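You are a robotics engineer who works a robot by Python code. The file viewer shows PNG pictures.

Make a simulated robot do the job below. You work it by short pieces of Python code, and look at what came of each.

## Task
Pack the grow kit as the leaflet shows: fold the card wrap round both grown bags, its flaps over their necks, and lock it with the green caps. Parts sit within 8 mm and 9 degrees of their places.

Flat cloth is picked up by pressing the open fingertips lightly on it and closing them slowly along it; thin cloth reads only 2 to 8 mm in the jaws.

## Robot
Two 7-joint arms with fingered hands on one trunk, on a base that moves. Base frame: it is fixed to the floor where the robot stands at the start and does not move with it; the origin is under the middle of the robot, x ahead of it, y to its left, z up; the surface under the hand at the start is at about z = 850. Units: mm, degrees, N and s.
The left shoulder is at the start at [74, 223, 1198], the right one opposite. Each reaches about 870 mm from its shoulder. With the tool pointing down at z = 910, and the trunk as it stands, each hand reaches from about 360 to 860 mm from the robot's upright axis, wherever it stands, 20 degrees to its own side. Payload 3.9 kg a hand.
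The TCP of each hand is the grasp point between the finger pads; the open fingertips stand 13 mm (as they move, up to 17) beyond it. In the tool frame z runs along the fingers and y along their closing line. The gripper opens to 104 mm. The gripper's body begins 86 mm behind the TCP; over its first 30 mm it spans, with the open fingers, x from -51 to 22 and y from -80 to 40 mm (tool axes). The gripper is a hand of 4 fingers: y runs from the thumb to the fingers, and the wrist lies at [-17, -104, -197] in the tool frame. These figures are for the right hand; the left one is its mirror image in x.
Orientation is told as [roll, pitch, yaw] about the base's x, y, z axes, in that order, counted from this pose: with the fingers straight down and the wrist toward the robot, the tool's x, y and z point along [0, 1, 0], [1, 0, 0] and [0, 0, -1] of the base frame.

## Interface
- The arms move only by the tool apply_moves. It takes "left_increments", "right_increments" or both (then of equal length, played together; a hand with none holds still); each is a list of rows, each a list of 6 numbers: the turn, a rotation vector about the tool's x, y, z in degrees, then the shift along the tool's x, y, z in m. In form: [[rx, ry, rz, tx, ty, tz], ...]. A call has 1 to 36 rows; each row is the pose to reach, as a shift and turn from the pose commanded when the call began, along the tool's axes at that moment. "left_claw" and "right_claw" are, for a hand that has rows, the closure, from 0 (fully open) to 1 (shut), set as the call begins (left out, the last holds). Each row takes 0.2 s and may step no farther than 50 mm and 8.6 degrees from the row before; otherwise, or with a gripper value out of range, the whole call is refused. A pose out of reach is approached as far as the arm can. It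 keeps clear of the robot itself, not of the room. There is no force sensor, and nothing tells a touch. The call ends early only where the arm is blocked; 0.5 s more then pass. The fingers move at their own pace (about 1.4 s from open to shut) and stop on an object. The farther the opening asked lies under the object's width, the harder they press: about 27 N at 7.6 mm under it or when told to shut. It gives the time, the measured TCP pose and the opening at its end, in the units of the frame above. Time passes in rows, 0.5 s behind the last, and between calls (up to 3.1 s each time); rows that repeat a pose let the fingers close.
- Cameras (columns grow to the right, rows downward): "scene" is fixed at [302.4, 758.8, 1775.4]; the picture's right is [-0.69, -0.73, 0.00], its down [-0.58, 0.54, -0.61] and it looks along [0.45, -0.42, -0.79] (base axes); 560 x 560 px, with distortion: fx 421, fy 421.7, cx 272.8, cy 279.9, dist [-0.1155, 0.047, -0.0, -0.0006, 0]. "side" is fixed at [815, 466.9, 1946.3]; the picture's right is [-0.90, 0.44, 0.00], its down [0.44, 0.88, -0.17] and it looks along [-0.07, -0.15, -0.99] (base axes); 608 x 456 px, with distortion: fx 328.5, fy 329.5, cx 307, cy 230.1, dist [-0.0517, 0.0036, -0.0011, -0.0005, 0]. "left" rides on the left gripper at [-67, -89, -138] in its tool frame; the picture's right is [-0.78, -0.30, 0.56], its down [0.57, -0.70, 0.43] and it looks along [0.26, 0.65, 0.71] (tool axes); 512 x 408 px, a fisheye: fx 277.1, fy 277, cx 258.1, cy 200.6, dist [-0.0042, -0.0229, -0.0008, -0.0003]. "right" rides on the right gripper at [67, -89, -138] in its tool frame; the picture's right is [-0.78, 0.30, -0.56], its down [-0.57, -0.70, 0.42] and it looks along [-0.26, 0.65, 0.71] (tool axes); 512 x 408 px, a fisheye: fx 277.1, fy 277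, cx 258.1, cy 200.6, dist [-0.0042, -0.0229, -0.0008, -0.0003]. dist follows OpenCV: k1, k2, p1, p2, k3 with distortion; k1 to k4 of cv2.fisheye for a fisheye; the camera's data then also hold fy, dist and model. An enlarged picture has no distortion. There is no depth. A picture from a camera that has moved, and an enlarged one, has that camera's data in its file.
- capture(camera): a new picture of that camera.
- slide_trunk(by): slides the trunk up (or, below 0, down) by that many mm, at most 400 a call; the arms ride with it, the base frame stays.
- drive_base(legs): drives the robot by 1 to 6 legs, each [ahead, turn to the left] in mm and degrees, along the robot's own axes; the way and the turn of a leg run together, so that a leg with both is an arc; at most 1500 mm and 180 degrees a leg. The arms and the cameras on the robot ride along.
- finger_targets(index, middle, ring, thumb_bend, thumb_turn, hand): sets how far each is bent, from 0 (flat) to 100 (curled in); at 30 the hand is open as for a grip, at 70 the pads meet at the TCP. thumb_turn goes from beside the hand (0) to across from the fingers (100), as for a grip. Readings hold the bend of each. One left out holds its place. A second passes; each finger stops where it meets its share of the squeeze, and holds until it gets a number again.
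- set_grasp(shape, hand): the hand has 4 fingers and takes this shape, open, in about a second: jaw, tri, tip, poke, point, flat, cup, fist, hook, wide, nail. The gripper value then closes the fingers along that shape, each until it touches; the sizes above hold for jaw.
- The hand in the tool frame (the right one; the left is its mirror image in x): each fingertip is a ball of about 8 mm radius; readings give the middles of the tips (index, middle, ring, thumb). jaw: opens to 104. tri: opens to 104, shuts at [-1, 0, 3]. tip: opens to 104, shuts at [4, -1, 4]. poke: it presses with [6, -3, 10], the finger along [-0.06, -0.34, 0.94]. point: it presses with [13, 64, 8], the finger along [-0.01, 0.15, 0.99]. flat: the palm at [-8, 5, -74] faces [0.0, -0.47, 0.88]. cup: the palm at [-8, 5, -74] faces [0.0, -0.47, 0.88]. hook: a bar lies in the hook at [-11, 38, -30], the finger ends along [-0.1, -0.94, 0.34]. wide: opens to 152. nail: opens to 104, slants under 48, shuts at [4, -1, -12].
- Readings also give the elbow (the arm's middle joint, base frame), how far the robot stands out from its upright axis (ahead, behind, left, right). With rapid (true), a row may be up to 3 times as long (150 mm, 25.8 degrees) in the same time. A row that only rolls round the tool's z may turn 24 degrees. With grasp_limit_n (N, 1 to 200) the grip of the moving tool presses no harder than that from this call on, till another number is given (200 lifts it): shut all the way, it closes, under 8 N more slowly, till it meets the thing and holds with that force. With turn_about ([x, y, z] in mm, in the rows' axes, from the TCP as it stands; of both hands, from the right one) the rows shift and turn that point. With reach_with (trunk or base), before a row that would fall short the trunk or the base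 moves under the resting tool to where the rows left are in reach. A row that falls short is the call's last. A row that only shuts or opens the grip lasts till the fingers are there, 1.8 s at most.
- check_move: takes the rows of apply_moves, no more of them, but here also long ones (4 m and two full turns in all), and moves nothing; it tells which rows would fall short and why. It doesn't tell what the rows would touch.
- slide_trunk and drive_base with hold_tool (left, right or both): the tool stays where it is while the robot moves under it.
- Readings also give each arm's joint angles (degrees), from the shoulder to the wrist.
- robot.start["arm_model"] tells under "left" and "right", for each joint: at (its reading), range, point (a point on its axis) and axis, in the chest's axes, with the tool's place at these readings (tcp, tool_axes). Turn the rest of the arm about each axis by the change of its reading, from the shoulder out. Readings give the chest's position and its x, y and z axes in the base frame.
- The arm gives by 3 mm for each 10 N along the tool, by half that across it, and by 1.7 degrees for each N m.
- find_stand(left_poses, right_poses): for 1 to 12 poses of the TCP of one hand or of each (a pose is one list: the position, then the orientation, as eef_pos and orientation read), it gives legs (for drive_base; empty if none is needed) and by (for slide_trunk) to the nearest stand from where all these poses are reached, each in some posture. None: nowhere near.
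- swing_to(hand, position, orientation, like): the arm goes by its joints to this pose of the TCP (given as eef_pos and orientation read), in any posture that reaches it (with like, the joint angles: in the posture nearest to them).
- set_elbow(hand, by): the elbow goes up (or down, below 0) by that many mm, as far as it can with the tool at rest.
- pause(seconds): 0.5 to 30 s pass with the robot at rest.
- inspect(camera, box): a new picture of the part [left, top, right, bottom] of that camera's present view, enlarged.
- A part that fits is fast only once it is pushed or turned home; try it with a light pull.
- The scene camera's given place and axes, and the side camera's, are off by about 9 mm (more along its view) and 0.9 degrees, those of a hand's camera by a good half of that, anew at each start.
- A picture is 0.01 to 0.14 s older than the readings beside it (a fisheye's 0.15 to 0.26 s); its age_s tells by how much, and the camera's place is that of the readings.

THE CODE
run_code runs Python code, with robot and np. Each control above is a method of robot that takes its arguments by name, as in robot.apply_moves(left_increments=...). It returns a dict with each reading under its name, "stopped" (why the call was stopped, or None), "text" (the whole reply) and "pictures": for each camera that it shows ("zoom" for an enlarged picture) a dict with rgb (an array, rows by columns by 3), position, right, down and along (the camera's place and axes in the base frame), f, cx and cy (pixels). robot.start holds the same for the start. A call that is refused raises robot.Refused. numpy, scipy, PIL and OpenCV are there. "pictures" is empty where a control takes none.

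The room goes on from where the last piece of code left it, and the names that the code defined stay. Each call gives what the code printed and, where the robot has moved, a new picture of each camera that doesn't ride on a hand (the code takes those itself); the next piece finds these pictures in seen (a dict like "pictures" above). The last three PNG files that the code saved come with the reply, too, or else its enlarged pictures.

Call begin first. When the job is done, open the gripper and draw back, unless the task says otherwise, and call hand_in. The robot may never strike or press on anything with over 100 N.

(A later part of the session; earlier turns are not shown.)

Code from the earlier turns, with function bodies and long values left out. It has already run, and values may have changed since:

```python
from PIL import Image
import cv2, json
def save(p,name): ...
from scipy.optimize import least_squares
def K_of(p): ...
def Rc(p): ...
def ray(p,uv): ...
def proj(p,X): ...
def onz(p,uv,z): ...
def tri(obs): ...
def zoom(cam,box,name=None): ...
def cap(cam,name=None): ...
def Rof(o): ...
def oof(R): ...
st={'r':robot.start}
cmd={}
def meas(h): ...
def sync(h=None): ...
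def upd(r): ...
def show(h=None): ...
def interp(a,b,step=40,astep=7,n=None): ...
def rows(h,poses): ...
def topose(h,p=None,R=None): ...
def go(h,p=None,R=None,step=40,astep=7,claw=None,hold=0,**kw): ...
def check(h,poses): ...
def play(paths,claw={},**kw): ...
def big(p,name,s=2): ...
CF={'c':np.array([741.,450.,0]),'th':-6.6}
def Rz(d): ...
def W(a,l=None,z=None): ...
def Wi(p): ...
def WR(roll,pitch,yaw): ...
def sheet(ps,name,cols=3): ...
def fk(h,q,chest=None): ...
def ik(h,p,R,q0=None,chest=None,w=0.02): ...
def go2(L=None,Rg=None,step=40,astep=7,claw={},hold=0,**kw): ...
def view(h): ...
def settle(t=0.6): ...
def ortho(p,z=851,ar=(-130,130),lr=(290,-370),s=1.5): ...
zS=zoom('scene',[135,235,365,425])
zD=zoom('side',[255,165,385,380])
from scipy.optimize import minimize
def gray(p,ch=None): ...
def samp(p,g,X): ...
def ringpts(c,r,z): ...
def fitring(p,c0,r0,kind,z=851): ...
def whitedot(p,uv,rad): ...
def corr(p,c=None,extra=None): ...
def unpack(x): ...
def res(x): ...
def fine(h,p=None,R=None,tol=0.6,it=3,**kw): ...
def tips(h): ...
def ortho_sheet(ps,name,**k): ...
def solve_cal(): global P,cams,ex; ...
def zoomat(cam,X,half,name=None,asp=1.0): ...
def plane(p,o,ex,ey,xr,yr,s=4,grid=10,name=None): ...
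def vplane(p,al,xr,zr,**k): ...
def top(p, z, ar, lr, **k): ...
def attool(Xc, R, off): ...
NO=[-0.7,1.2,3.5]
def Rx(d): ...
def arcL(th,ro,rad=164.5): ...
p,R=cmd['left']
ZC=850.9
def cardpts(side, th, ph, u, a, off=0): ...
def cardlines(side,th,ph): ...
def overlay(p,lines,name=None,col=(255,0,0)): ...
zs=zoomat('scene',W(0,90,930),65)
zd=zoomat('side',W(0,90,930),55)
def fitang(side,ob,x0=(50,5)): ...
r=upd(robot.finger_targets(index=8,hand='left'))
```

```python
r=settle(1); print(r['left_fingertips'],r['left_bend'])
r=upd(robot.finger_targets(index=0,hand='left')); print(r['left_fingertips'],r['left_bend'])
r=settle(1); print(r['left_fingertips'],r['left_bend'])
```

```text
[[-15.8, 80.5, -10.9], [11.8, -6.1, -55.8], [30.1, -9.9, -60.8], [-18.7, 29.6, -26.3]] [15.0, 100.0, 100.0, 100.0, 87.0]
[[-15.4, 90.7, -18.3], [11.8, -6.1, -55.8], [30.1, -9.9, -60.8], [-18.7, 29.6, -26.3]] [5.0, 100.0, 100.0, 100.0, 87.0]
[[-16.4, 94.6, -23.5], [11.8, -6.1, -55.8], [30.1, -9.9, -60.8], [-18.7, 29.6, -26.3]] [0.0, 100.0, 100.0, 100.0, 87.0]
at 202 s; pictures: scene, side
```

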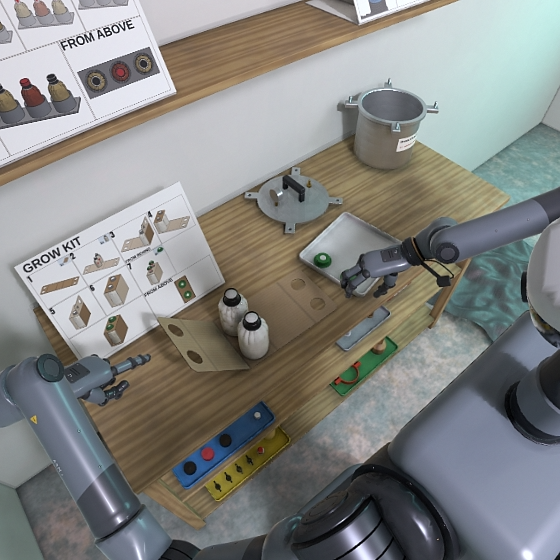

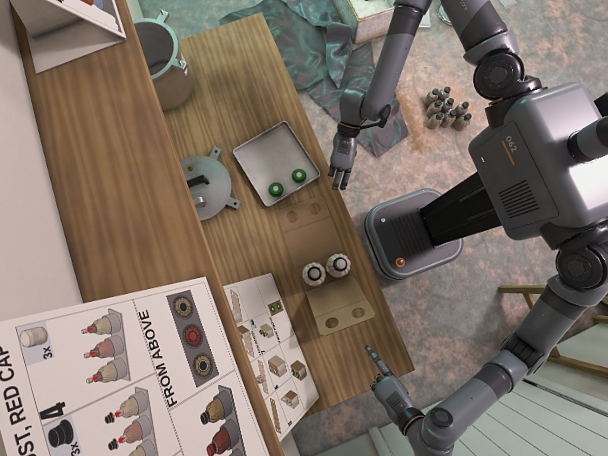

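```python
FL=np.array(st['r']['left_fingertips'][0])
def pushL(th,ph,d,pitch,yaw=-70,off=9.0,a=0):
    R=WR(0,pitch,yaw); return attool(cardpts(1,th,ph,123+d,a,off),R,FL),R
def dL(th,ph): return 66-9*np.radians(th+ph-52)*0.85
def pit(th,ph): return -14+(th+ph-52)/128*16
s1=[(t,3+(min(t,90)-49)*14/41) for t in np.linspace(49,90,15)]
s2=[(90.8,f) for f in np.linspace(21,60,10)]; s3=[(91.2,f) for f in np.linspace(64,88,8)]
pre=pushL(49,3,66,-14,off=30)
mk=lambda S:[pushL(t,f,dL(t,f),pit(t,f)) for t,f in S]
print(check('left',[pre]+mk(s1+s2+s3)))
go('right',W(-150,-130,970),WR(0,-20,50))
go('left',pre[0]+Rz(CF['th'])@[-10,40,5],pre[1],step=25); fine('left',*pre,step=15); show('left'); print(tips('left'))
zoomat('scene',W(0,130,960),65,'a.png'); zoomat('right',W(0,90,950),70,'b.png');
```

```text
every row is in reach
left fingertips at the last pose, as now bent (base frame): [[734.0, 449.0, 985.0], [738.0, 554.0, 1020.0], [755.0, 561.0, 1025.0], [717.0, 511.0, 989.0]]
left pos [750.2, 731.4, 930.2] ori [-0.1, -14.1, -76.0] gap 49.9 | err [-1.4  -0.82 -1.38] | elbow [380.9, 832.3, 1067.5] q [15.9, 31.1, 9.1, 86.6, 77.5, -89.3, -67.6]
[[ -0.89 185.17 976.07]
 [-10.94 293.94 982.81]
 [  4.54 304.88 986.71]
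 [-25.12 244.15 962.95]]
at 209 s; pictures: scene, side, a.png, b.png
```

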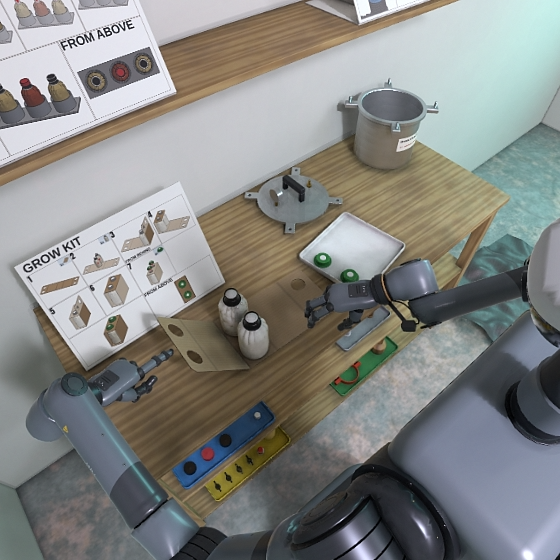

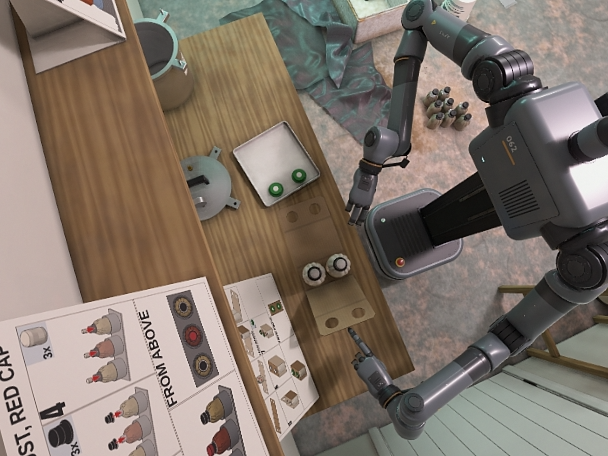

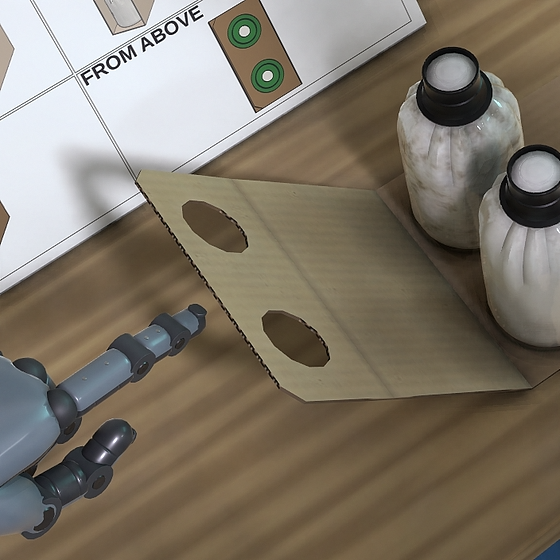

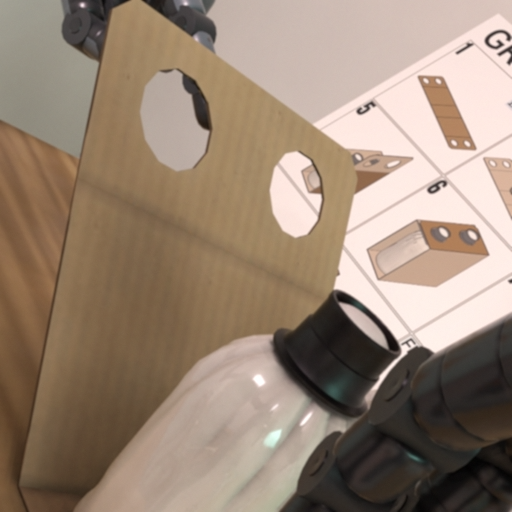

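```python
r=go('right',W(-150,-110,970),WR(0,-15,30))
r=play({'left':interp(cmd['left'],mk(s1)[0],step=6)+mk(s1)[1:]}); show('left'); print(tips('left')[0])
def look(side,th,ph,c=(0,20,960),hs=(50,40,85),cam='right'):
    global zs,zd,zh
    zs=zoomat('scene',W(c),hs[0]); zd=zoomat('side',W(c),hs[1]); zh=zoomat(cam,W(c),hs[2])
    L=cardlines(side,th,ph) if th is not None else []
    overlay(zs,L,'a.png'); overlay(zd,L,'b.png'); overlay(zh,L,'c.png')
look(1,90,17)
```

```text
left pos [732.9, 584.7, 996.5] ori [-0.3, -7.0, -76.2] gap 52.0 | err [-0.79  0.37 -1.07] | elbow [399.2, 798.2, 1057.0] q [19.8, 26.1, -6.0, 106.5, 64.2, -88.4, -40.7]
[  -0.48   30.45 1035.03]
at 214 s; pictures: scene, side, a.png, b.png, c.png
```

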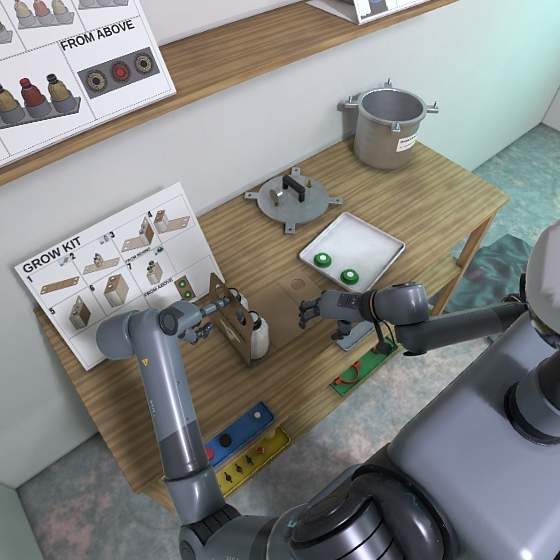

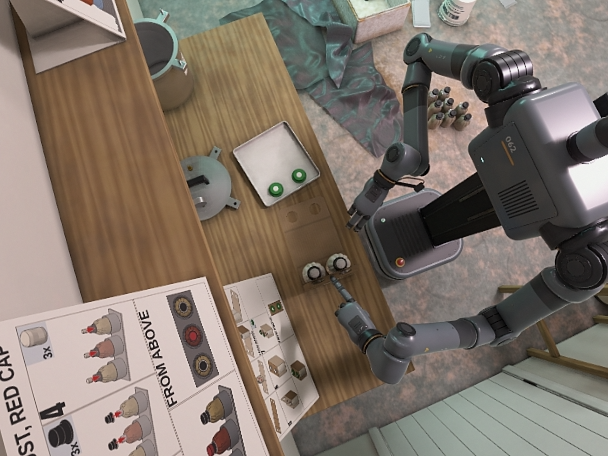

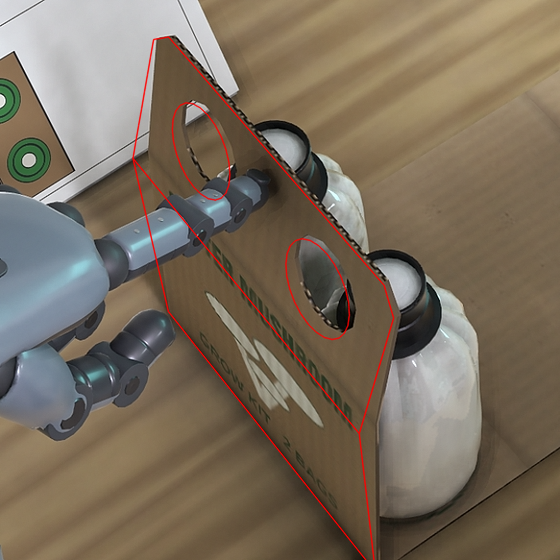

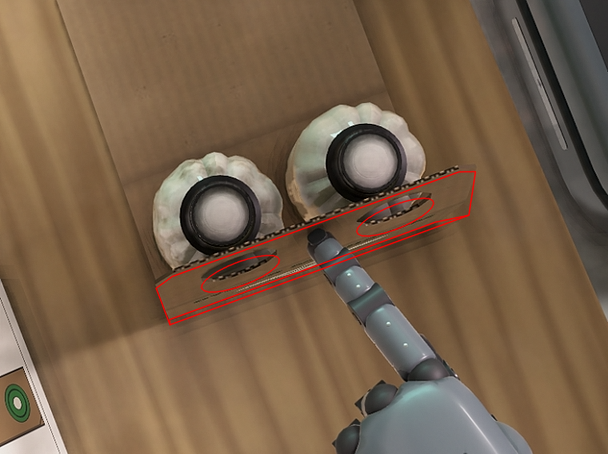

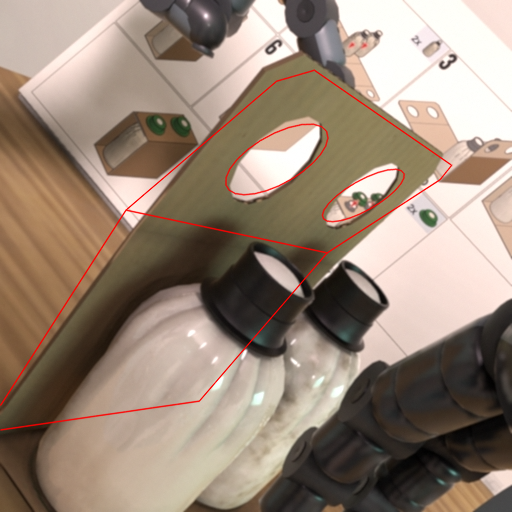

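```python
print(fitang(1,[(zh,165.3,-41,(278,159)),(zh,165.3,41,(361,196)),(zs,165.3,-41,(325,283)),(zh,191.5,-82.5,(264,66)),(zh,200.5,-73.5,(303,53))],(95,5)))
sheet([top(zd,989.3,(-90,90),(-55,55),s=4),top(zs,989.3,(-90,90),(-55,55),s=4),top(zh,989.3,(-90,90),(-55,55),s=4)],'a.png',3)
save(zh,'b.png')
```

```text
(array([95.31, -1.91]), np.float64(7.849077332201944))
at 214 s; pictures: a.png, b.png
```

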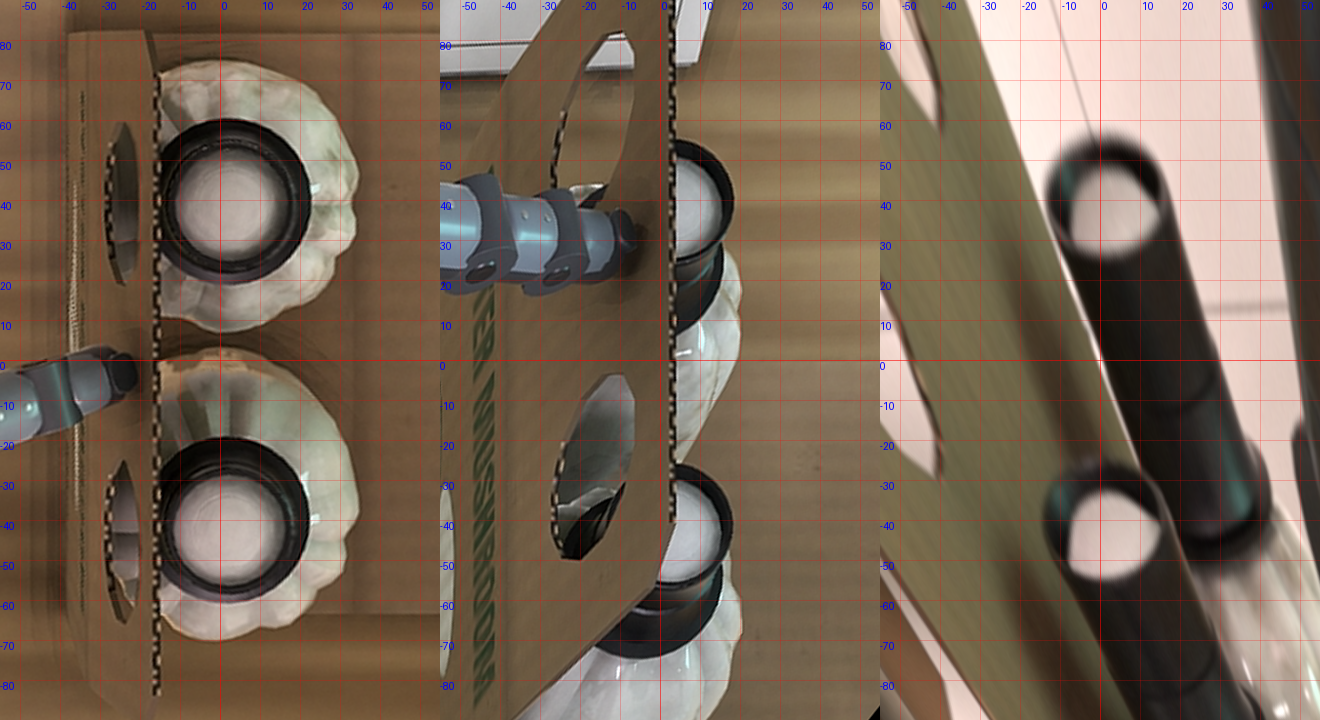

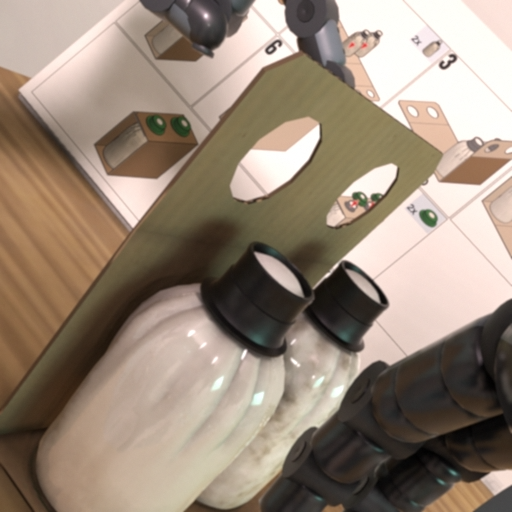

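```python
def cardpose():
    z1=zoomat('side',W(0,-150,851),50); z2=zoomat('scene',W(0,-150,851),60); out=[]
    for z in (z1,z2):
        q=corr(z); out.append([fitring(q,(a,-209),20.4,'edge')[0] for a in (41,-41)])
    return z1,z2,out
z1,z2,out=cardpose(); print(out)
for z in (zD,zS): print([fitring(corr(z),(a,-209),20.4,'edge')[0] for a in (41,-41)])
sheet([top(z1,851.2,(-100,100),(-260,-20),s=3),top(z2,851.2,(-100,100),(-260,-20),s=3)],'a.png',2)
```

```text
[[array([  40.7, -209. ,   20.4]), array([ -41.3, -209. ,   20.4])], [array([  40.25, -210.03,   20.05]), array([ -38.76, -203.23,   19.21])]]
[array([  40.72, -209.27,   20.24]), array([ -41.44, -209.52,   20.35])]
[array([  41.34, -209.52,   20.4 ]), array([ -40.6 , -208.51,   20.13])]
at 214 s; pictures: a.png
```

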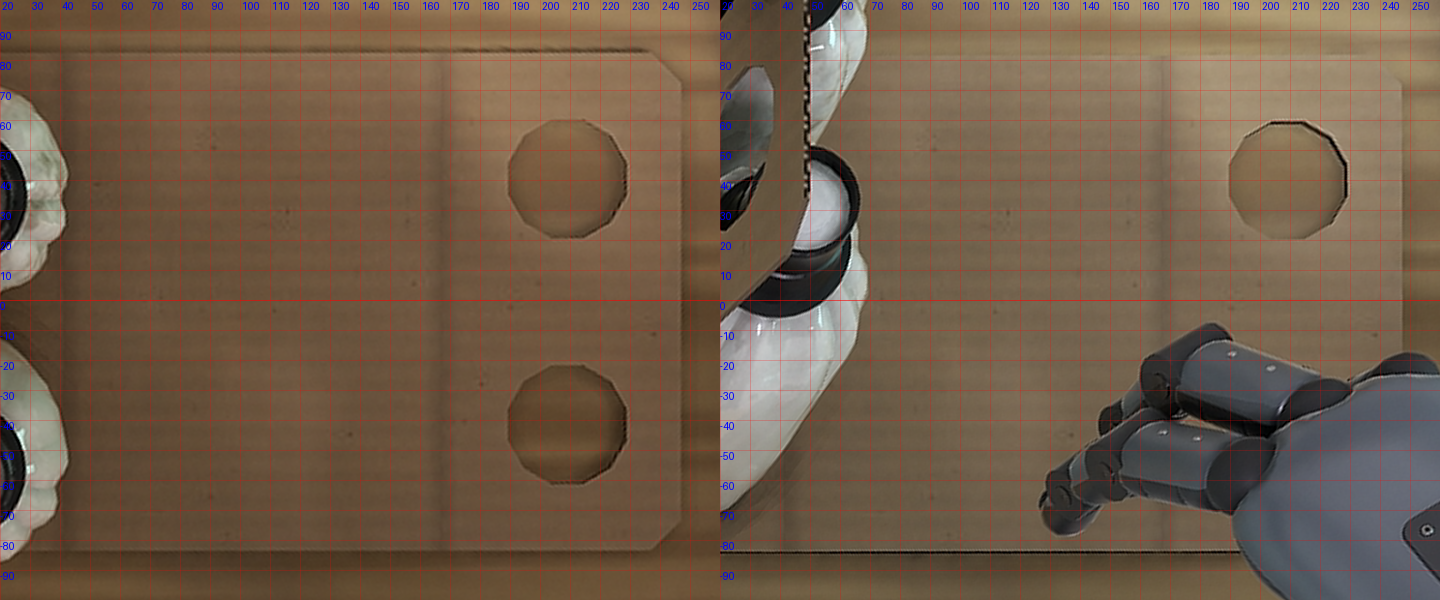

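```python
def necks(p,z=989.3):
    q=corr(p); g=np.log(gray(q,1)+8); out=[]
    for a0 in (40,-40):
        def sc(x):
            rim=samp(q,g,ringpts(x,14.5,z)); ins=samp(q,g,ringpts(x,11.0,z))
            return np.nanmean(np.clip(rim-ins,-1,0.3))
        best=min(([a0+i,j] for i in np.arange(-6,6.1,1.) for j in np.arange(-8,8.1,1.)),key=sc)
        out.append(minimize(sc,best,method='Nelder-Mead',options={'initial_simplex':np.vstack([best,best+np.eye(2)*.5])}).x)
    return np.array(out)
def pathL(S): return [pushL(t,f,dL(t,f),pit(t,f)) for t,f in S]
r=play({'left':pathL([(93.5,10),(93.3,14),(93,18),(93,22)])}); show('left'); print(tips('left')[0],r['left_fingertips'][0])
look(1,93,22); print(necks(zd))
sheet([top(zd,989.3,(-90,90),(-55,55),s=4),top(zs,989.3,(-90,90),(-55,55),s=4)],'b.png',2)
```

```text
left pos [731.3, 570.2, 995.4] ori [-0.4, -6.3, -76.1] gap 53.6 | err [-0.71 -0.72 -0.87] | elbow [403.5, 793.9, 1055.7] q [20.6, 25.4, -8.0, 106.7, 62.7, -88.1, -38.9]
[   0.32   14.6  1034.04] [-17.0, 98.3, -27.9]
[[ 39.35  -8.65]
 [-42.44  -8.56]]
at 215 s; pictures: scene, side, a.png, c.png, b.png
```

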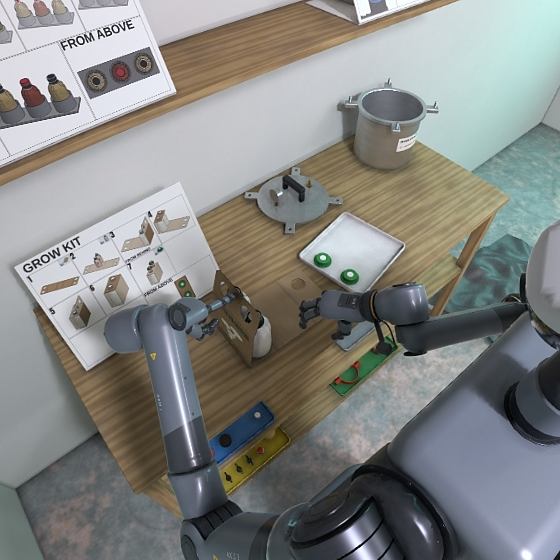

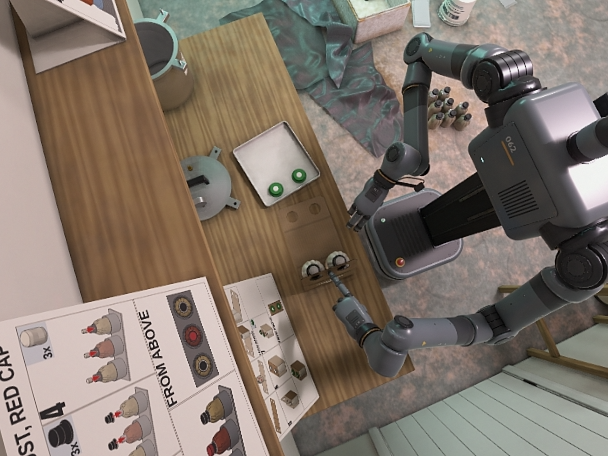

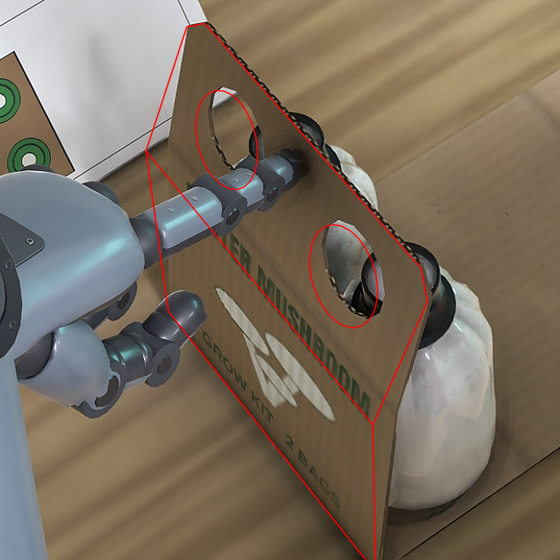

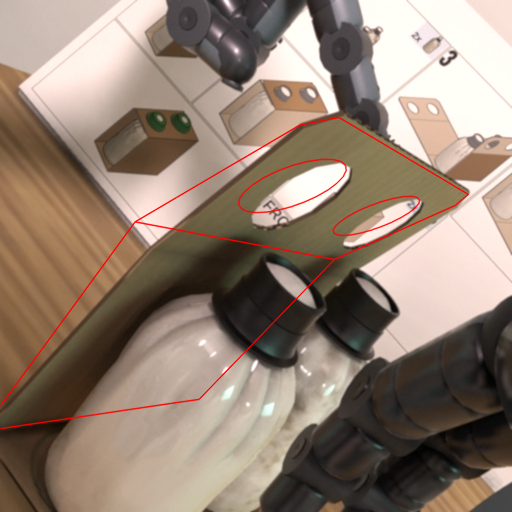

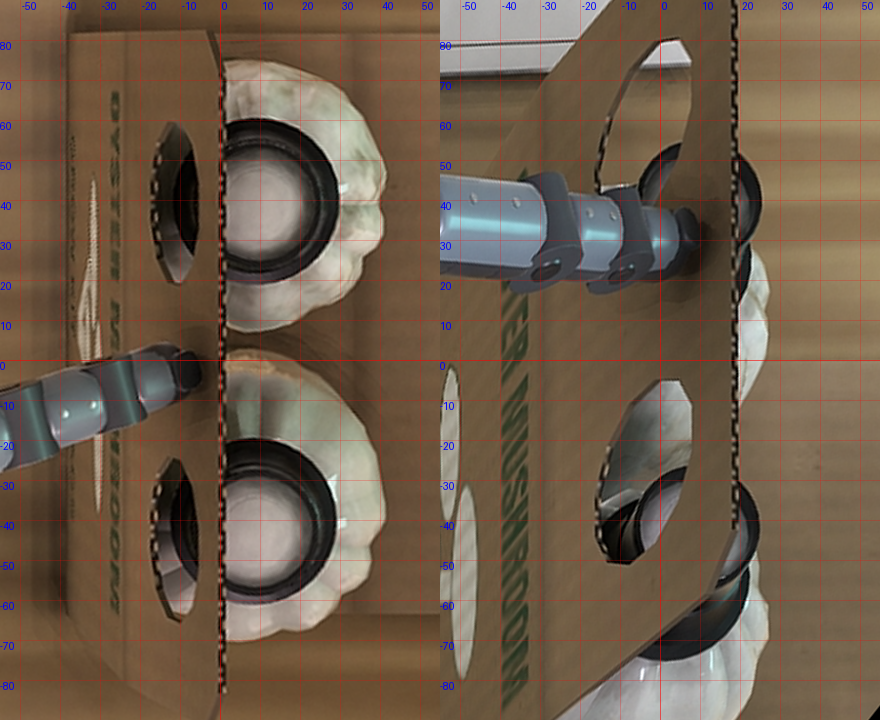

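```python
r=play({'left':pathL([(93,18),(93.3,14),(93.5,10),(93,6),(91,5),(89,4),(87,4),(85,4)])}); settle(1); show('left'); print(tips('left')[0],r['left_fingertips'][0])
look(1,87,4); print(necks(zd),necks(zs))
sheet([top(zd,989.3,(-90,90),(-55,55),s=4),top(zs,989.3,(-90,90),(-55,55),s=4)],'b.png',2)
```

```text
left pos [736.6, 612.1, 996.5] ori [-0.1, -9.1, -76.1] gap 49.6 | err [-0.64  0.02  0.77] | elbow [391.3, 804.3, 1057.2] q [18.2, 26.8, -1.6, 105.3, 67.5, -89.1, -45.0]
[   0.91   61.6  1035.17] [-15.3, 95.1, -23.9]
[[ 39.09  -9.35]
 [-42.41  -9.05]] [[ 38.58  -8.7 ]
 [-43.    -8.  ]]
at 218 s; pictures: scene, side, a.png, c.png, b.png
```

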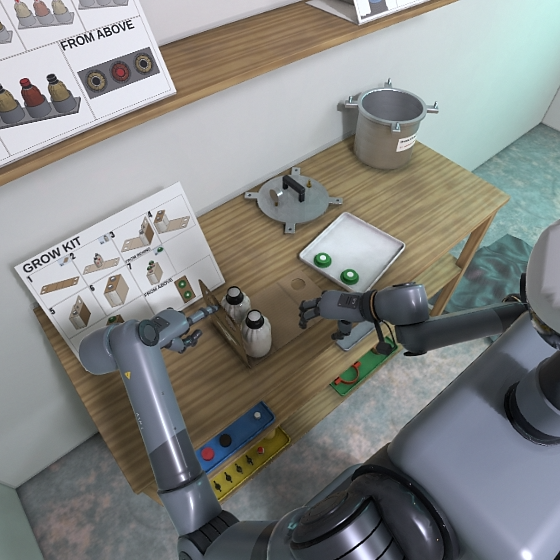

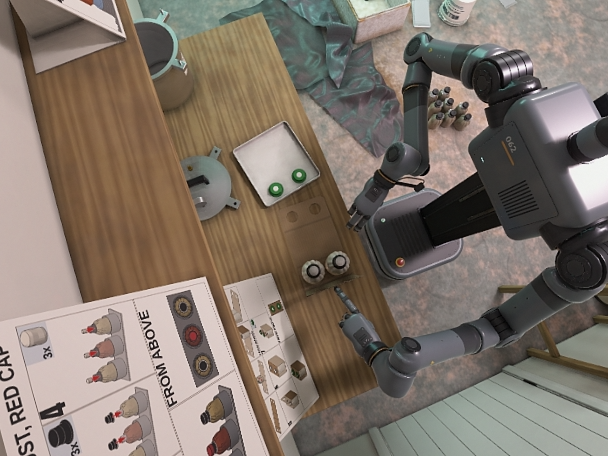

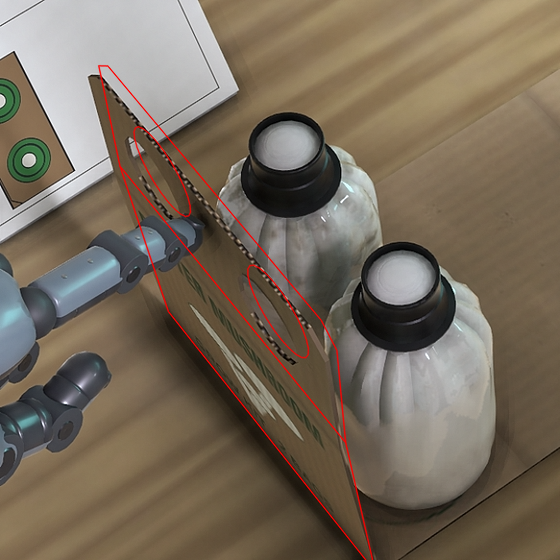

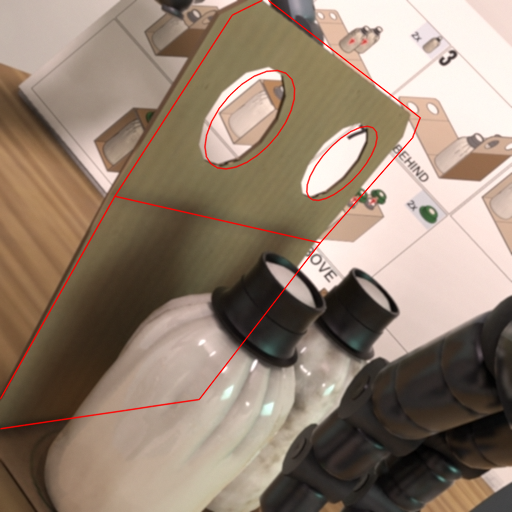

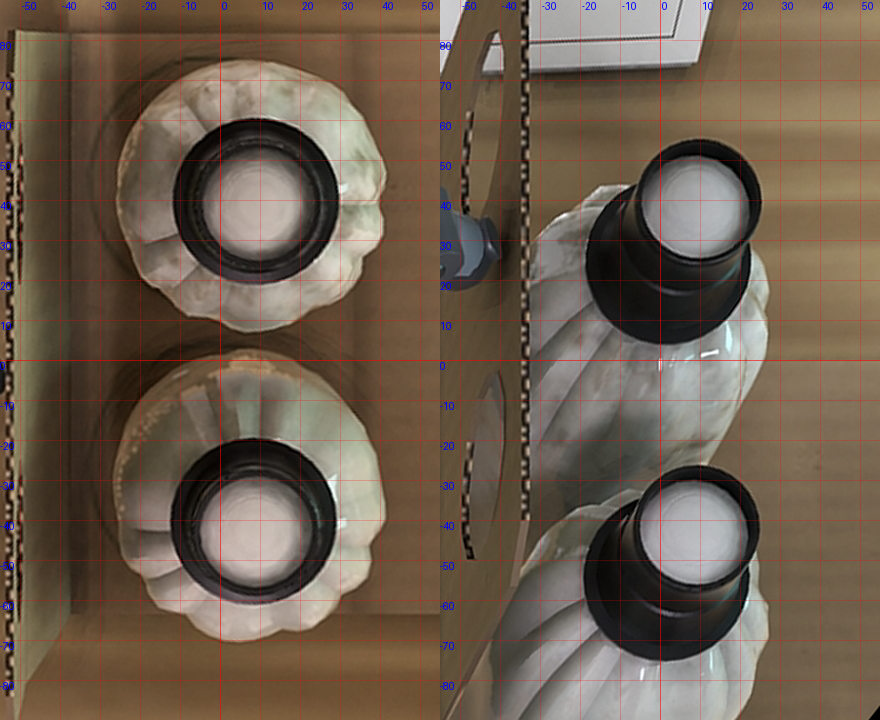

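```python
r=play({'left':pathL([(t,3) for t in np.linspace(82,49,12)])+[pre]},grasp_limit_n=200); settle(1); print(r['left_fingertips'][0])
zs=zoomat('scene',W(0,90,930),65); zd=zoomat('side',W(0,90,930),55)
overlay(zs,cardlines(1,48.8,3.4),'a.png'); overlay(zd,cardlines(1,48.8,3.4),'b.png'); nk=(necks(zd)+necks(zs))/2; print(necks(zd),necks(zs))
```

```text
[-15.3, 95.1, -23.9]
[[ 39.12  -9.5 ]
 [-42.25  -9.  ]] [[ 38.37  -8.43]
 [-43.    -8.  ]]
at 223 s; pictures: scene, side, a.png, b.png
```

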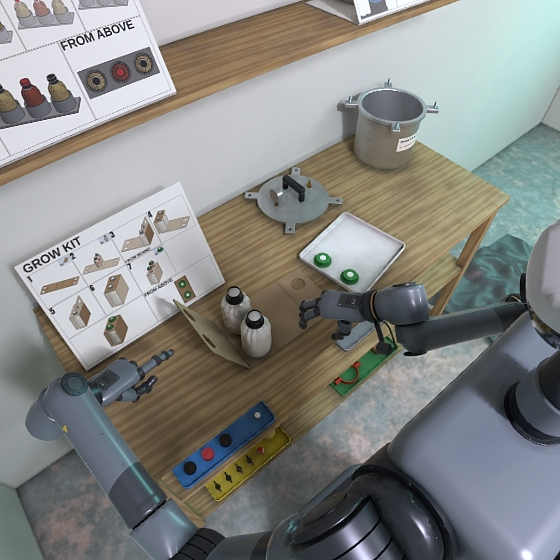

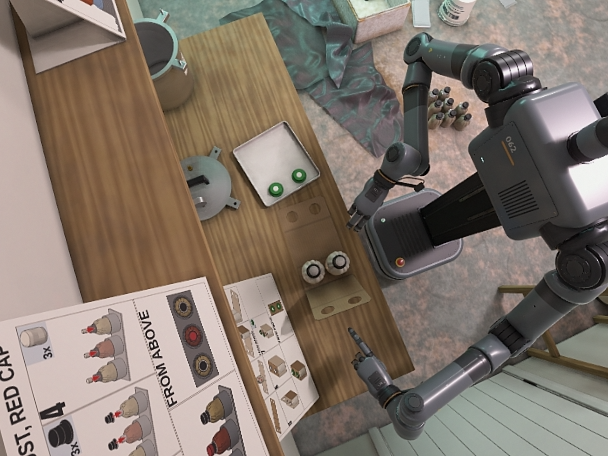

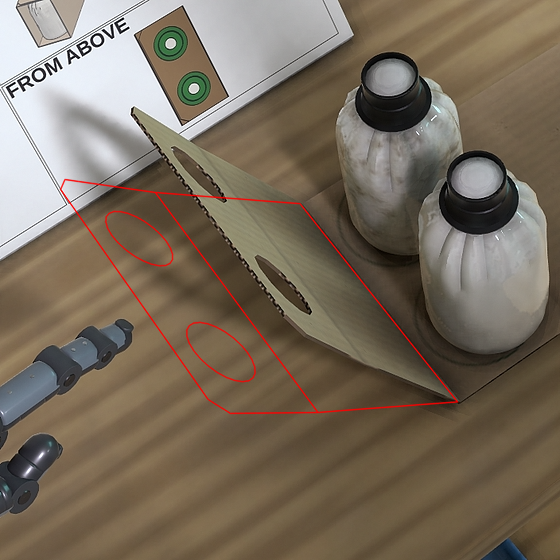

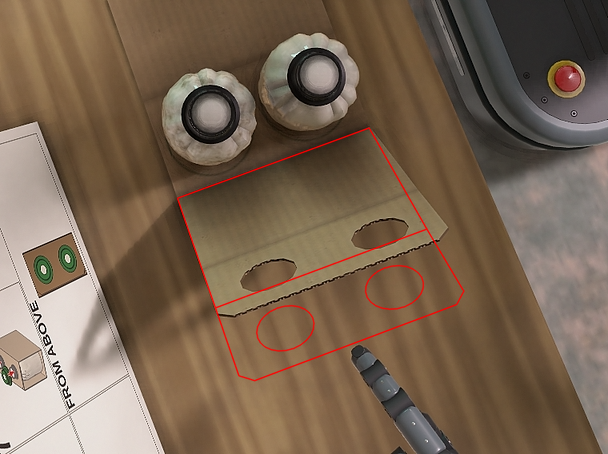

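```python
print(fitang(1,[(zs,165.3,41,(200,173)),(zs,165.3,-41,(284,284)),(zd,165.3,41,(268,275)),(zd,165.3,-41,(380,234)),(zd,191.5,82.5,(218,315))],(65,5)))
nk=np.array([[39.6,-8.8],[-41.3,-8.3]])
go('right',W(-100,-150,1050),WR(0,0,35),claw=0.47)
Rp=WR(0,0,45)
go('right',attool([*nk[0],1030],Rp,NO),Rp)
fine('right',attool([*nk[0],1010],Rp,NO),Rp)
fine('right',attool([*nk[0],981],Rp,NO),Rp,step=10); show('right'); print(tips('right'))
z=zoomat('right',W(*nk[0],985),70,'a.png'); print(necks(z))
top(z,989.3,(0,80),(-50,30),s=6,name='b.png');
```

```text
(array([66.55, -1.52]), np.float64(2.094543706082618))
right pos [773.7, 447.5, 985.3] ori [0.1, -0.1, 38.4] gap 55.5 | err [0.86 0.95 0.8 ] | elbow [442.4, 133.2, 1150.5] q [50.2, 31.8, -55.5, 95.0, 46.7, -60.4, 20.9]
[[  56.8    23.97  981.58]
 [  71.42    8.47  981.54]
 [  55.04  -35.42 1039.63]
 [  13.4   -34.12  981.74]]
code46:7: RuntimeWarning: Mean of empty slice
  return np.nanmean(np.clip(rim-ins,-1,0.3))
[[ 39.64  -8.63]
 [-46.    -8.  ]]
at 231 s; pictures: scene, side, a.png, b.png
```

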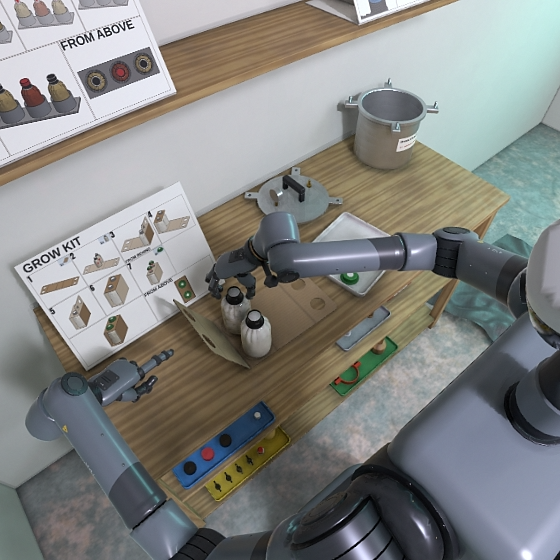

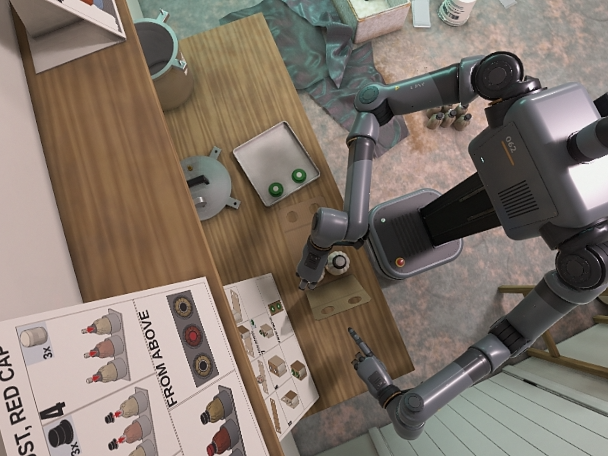

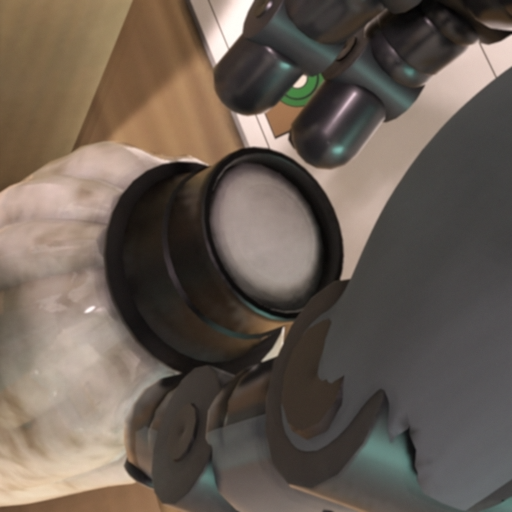

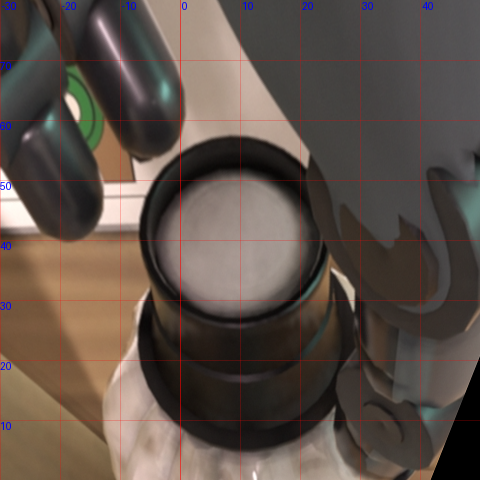

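```python
def shiftbag(d,Rp):
    r=go('right',claw=1.0,hold=6,grasp_limit_n=22); print('gap',r['right_finger_gap'])
    p0=cmd['right'][0].copy(); dd=Rz(CF['th'])@np.r_[d,0]
    play({'right':[(p0+[0,0,2.5],Rp),(p0+[0,0,5],Rp),(p0+[0,0,5]+dd/2,Rp),(p0+[0,0,5]+dd,Rp),(p0+[0,0,5]+dd,Rp),(p0+[0,0,2]+dd,Rp),(p0+[0,0,-1]+dd,Rp),(p0+[0,0,-1]+dd,Rp)]}); show('right')
    go('right',claw=0.68,hold=3); go('right',claw=0.47,hold=3)
    go('right',p0+dd+[0,0,50],step=15)
shiftbag([0.6,8.6],Rp)
Rp=WR(0,0,60)
go('right',attool([*nk[1],1030],Rp,NO),Rp,step=20)
fine('right',attool([*nk[1],1010],Rp,NO),Rp)
fine('right',attool([*nk[1],981],Rp,NO),Rp,step=10); show('right')
shiftbag([0.2,8.3],Rp)
go('right',W(-20,-170,1060),WR(0,0,50)); settle()
zr=zoomat('right',W(0,0,950),70); zs=zoomat('scene',W(0,0,925),50); zd=zoomat('side',W(0,0,925),45)
sheet([top(zd,989.3,(-90,90),(-55,55),s=4),top(zs,989.3,(-90,90),(-55,55),s=4),top(zr,989.3,(-90,90),(-55,55),s=4)],'a.png',3)
print(necks(zd),cardpose()[2])
```

```text
gap 20.9
right pos [775.5, 454.7, 985.0] ori [0.2, -0.2, 38.3] gap 20.1 | err [ 1.13 -0.33  1.5 ] | elbow [448.3, 140.2, 1153.6] q [51.2, 30.9, -56.5, 93.9, 46.5, -60.0, 21.7]
right pos [693.8, 456.0, 985.4] ori [0.4, 0.0, 53.5] gap 53.2 | err [1.22 0.47 0.9 ] | elbow [413.0, 97.9, 1148.6] q [45.2, 39.2, -56.2, 110.6, 52.9, -60.7, 11.6]
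gap 19.7
right pos [694.2, 463.3, 985.5] ori [0.4, -0.1, 53.5] gap 18.0 | err [ 0.52 -0.46  2.  ] | elbow [419.6, 101.3, 1146.1] q [45.8, 37.9, -56.6, 109.7, 52.3, -60.9, 12.1]
[[ 41.38  -3.25]
 [-39.88  -4.75]] [[array([  40. , -209. ,   20.4]), array([ -37.65, -203.13,   20.69])], [array([  41. , -210. ,   20.4]), array([ -41. , -210. ,   20.4])]]
at 259 s; pictures: scene, side, a.png
```

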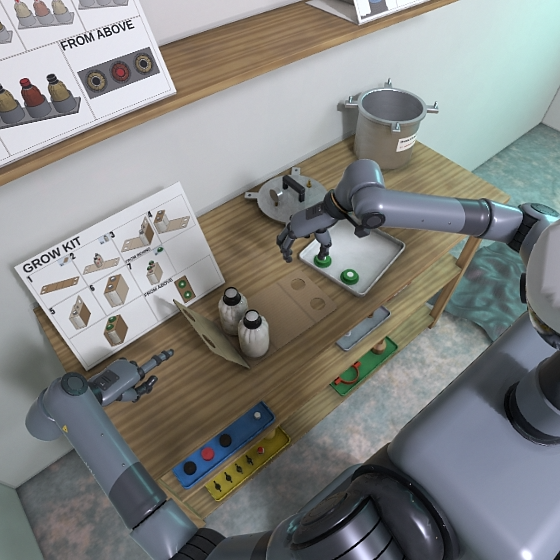

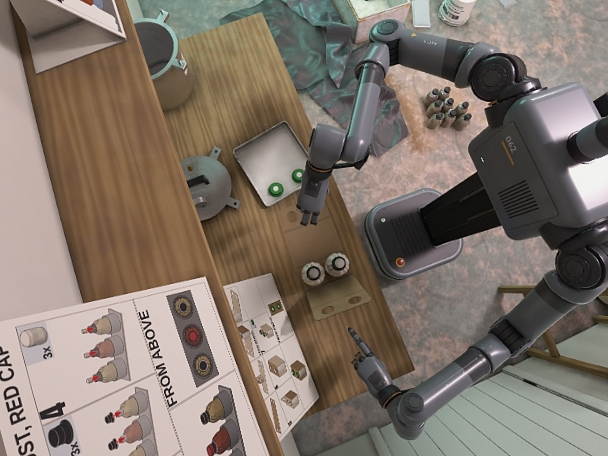

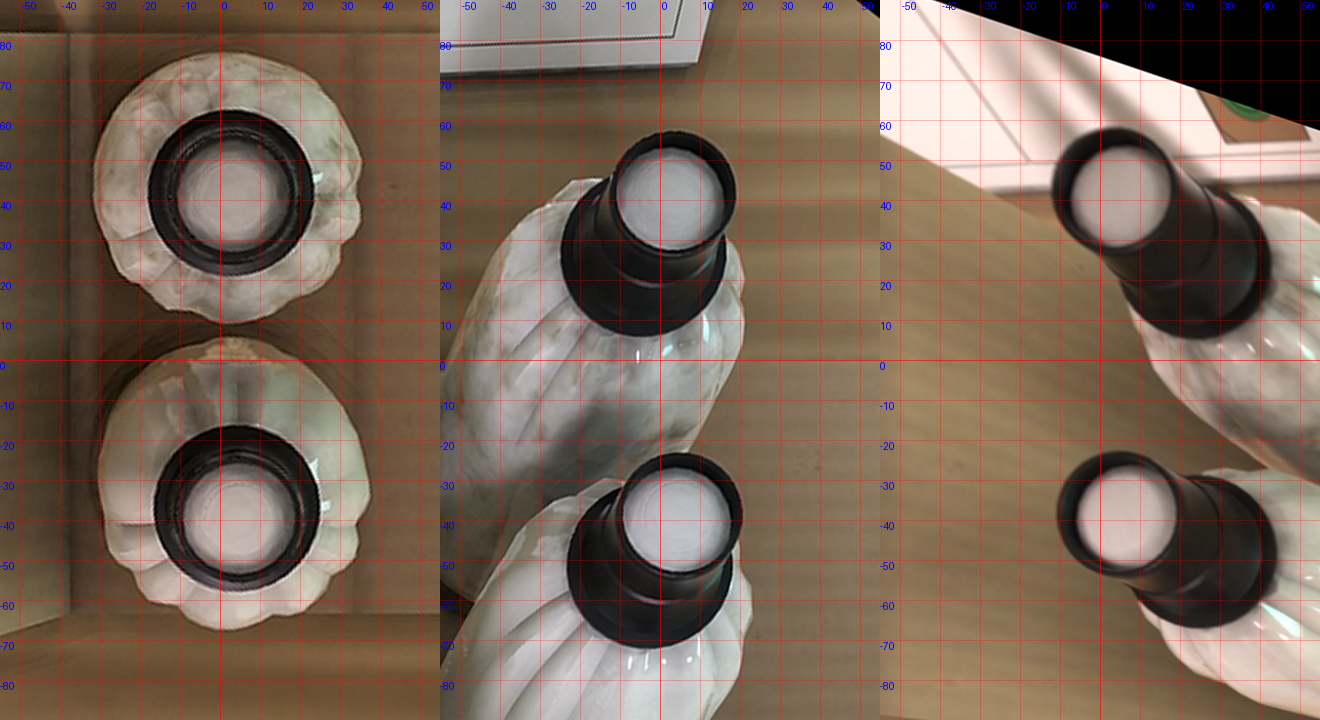

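```python
def regrip(n0,tg,Rp):
    go('right',attool([*n0,1035],Rp,NO),Rp,step=30)
    fine('right',attool([*n0,1008],Rp,NO),Rp)
    fine('right',attool([*n0,980],Rp,NO),Rp,step=10)
    r=go('right',claw=1.0,hold=6,grasp_limit_n=22); print('gap',r['right_finger_gap'],r['right_fingertips'])
    go('right',cmd['right'][0]+[0,0,12],step=4)
    fine('right',attool([*tg,991],Rp,NO),Rp,step=4); settle(); show('right'); print(st['r']['right_finger_gap'])
def hang(tg):
    zr=zoomat('right',W(*tg,990),60); zs=zoomat('scene',W(*tg,925),50); zr2=zoomat('right',W(*tg,900),90)
    sheet([vplane(zr2,tg,(-50,50),(780,1010),s=3.5),vplane(zs,tg,(-50,50),(780,1010),s=3.5)],'a.png',2)
    top(zr,st['r']['right_eef_pos'][2]+5.8,(tg[0]-40,tg[0]+40),(-40,40),s=6,name='b.png'); print(Wi(corr(zr)['position']))
Rp=WR(0,0,60)
regrip([-38.5,-4.5],[-40.9,0],Rp); hang([-40.9,0])
```

```text
gap 21.8 [[8.9, 18.7, 4.1], [-11.8, 18.8, 3.8], [-29.7, -5.6, -64.7], [-1.1, -19.9, 2.2]]
right pos [693.8, 464.5, 995.6] ori [0.2, 0.1, 53.9] gap 20.9 | err [-0.08  0.76  1.1 ] | elbow [421.0, 102.5, 1151.4] q [46.0, 38.0, -55.6, 110.4, 53.1, -62.2, 11.6]
20.9
[-143.16  -43.71 1124.7 ]
at 275 s; pictures: scene, side, a.png, b.png
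```

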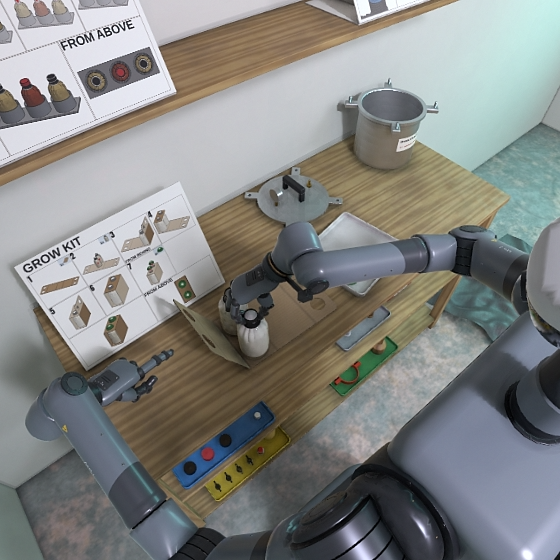

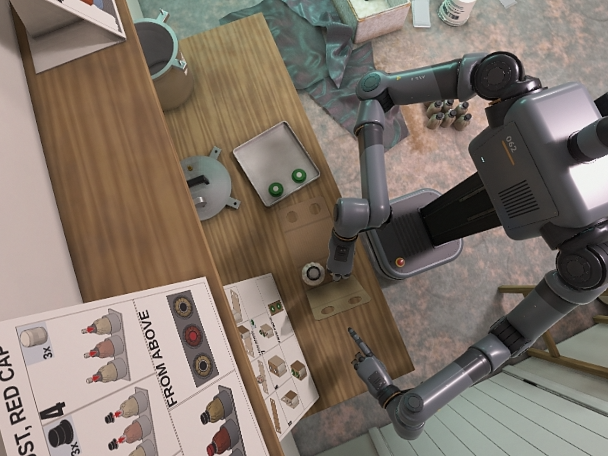

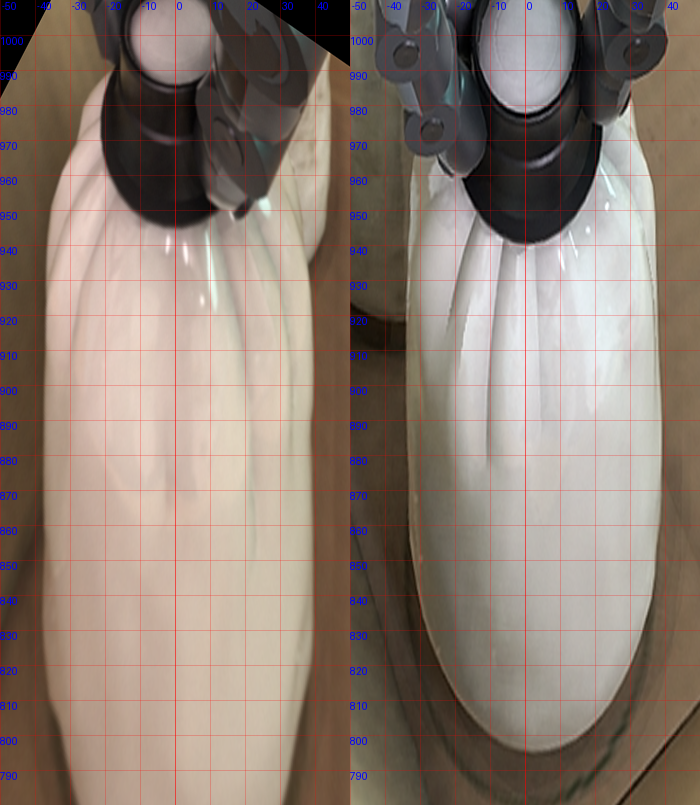

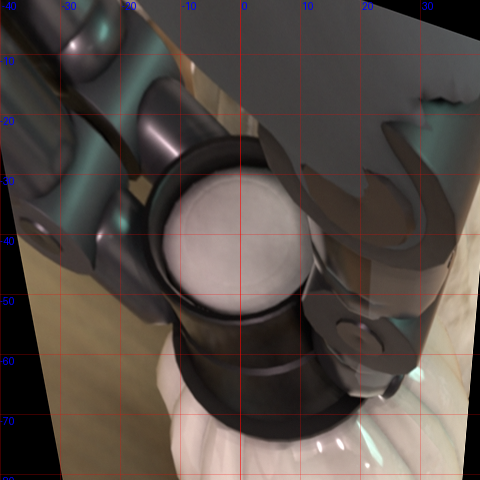

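```python
def setdown(d,dz):
    p0=cmd['right'][0].copy()+Rz(CF['th'])@np.r_[d,0]
    go('right',p0,hold=2); go('right',p0+[0,0,-dz],step=2.5,hold=1); show('right')
    go('right',claw=0.68,hold=3); go('right',claw=0.47,hold=3); go('right',p0+[0,0,45],step=15)
setdown([0.8,1.5],11.5)
Rp=WR(0,0,45)
regrip([42,-3],[40.9,0],Rp); hang([40.9,0])
```

```text
right pos [695.6, 465.4, 985.7] ori [0.2, 0.1, 53.9] gap 21.0 | err [0.76 0.26 2.7 ] | elbow [417.4, 105.7, 1147.6] q [45.4, 37.4, -56.3, 109.2, 52.3, -61.0, 11.1]
gap 21.3 [[8.3, 18.3, 3.7], [-11.1, 17.5, 4.1], [-30.3, -4.8, -64.1], [-0.8, -21.6, 3.0]]
right pos [775.2, 455.2, 994.6] ori [0.2, 0.0, 38.8] gap 19.0 | err [0.11 0.05 0.1 ] | elbow [450.5, 137.1, 1155.4] q [51.9, 31.4, -55.8, 94.8, 47.8, -61.3, 21.4]
19.0
[ -70.39  -15.39 1123.59]
at 294 s; pictures: scene, side, a.png, b.png
```

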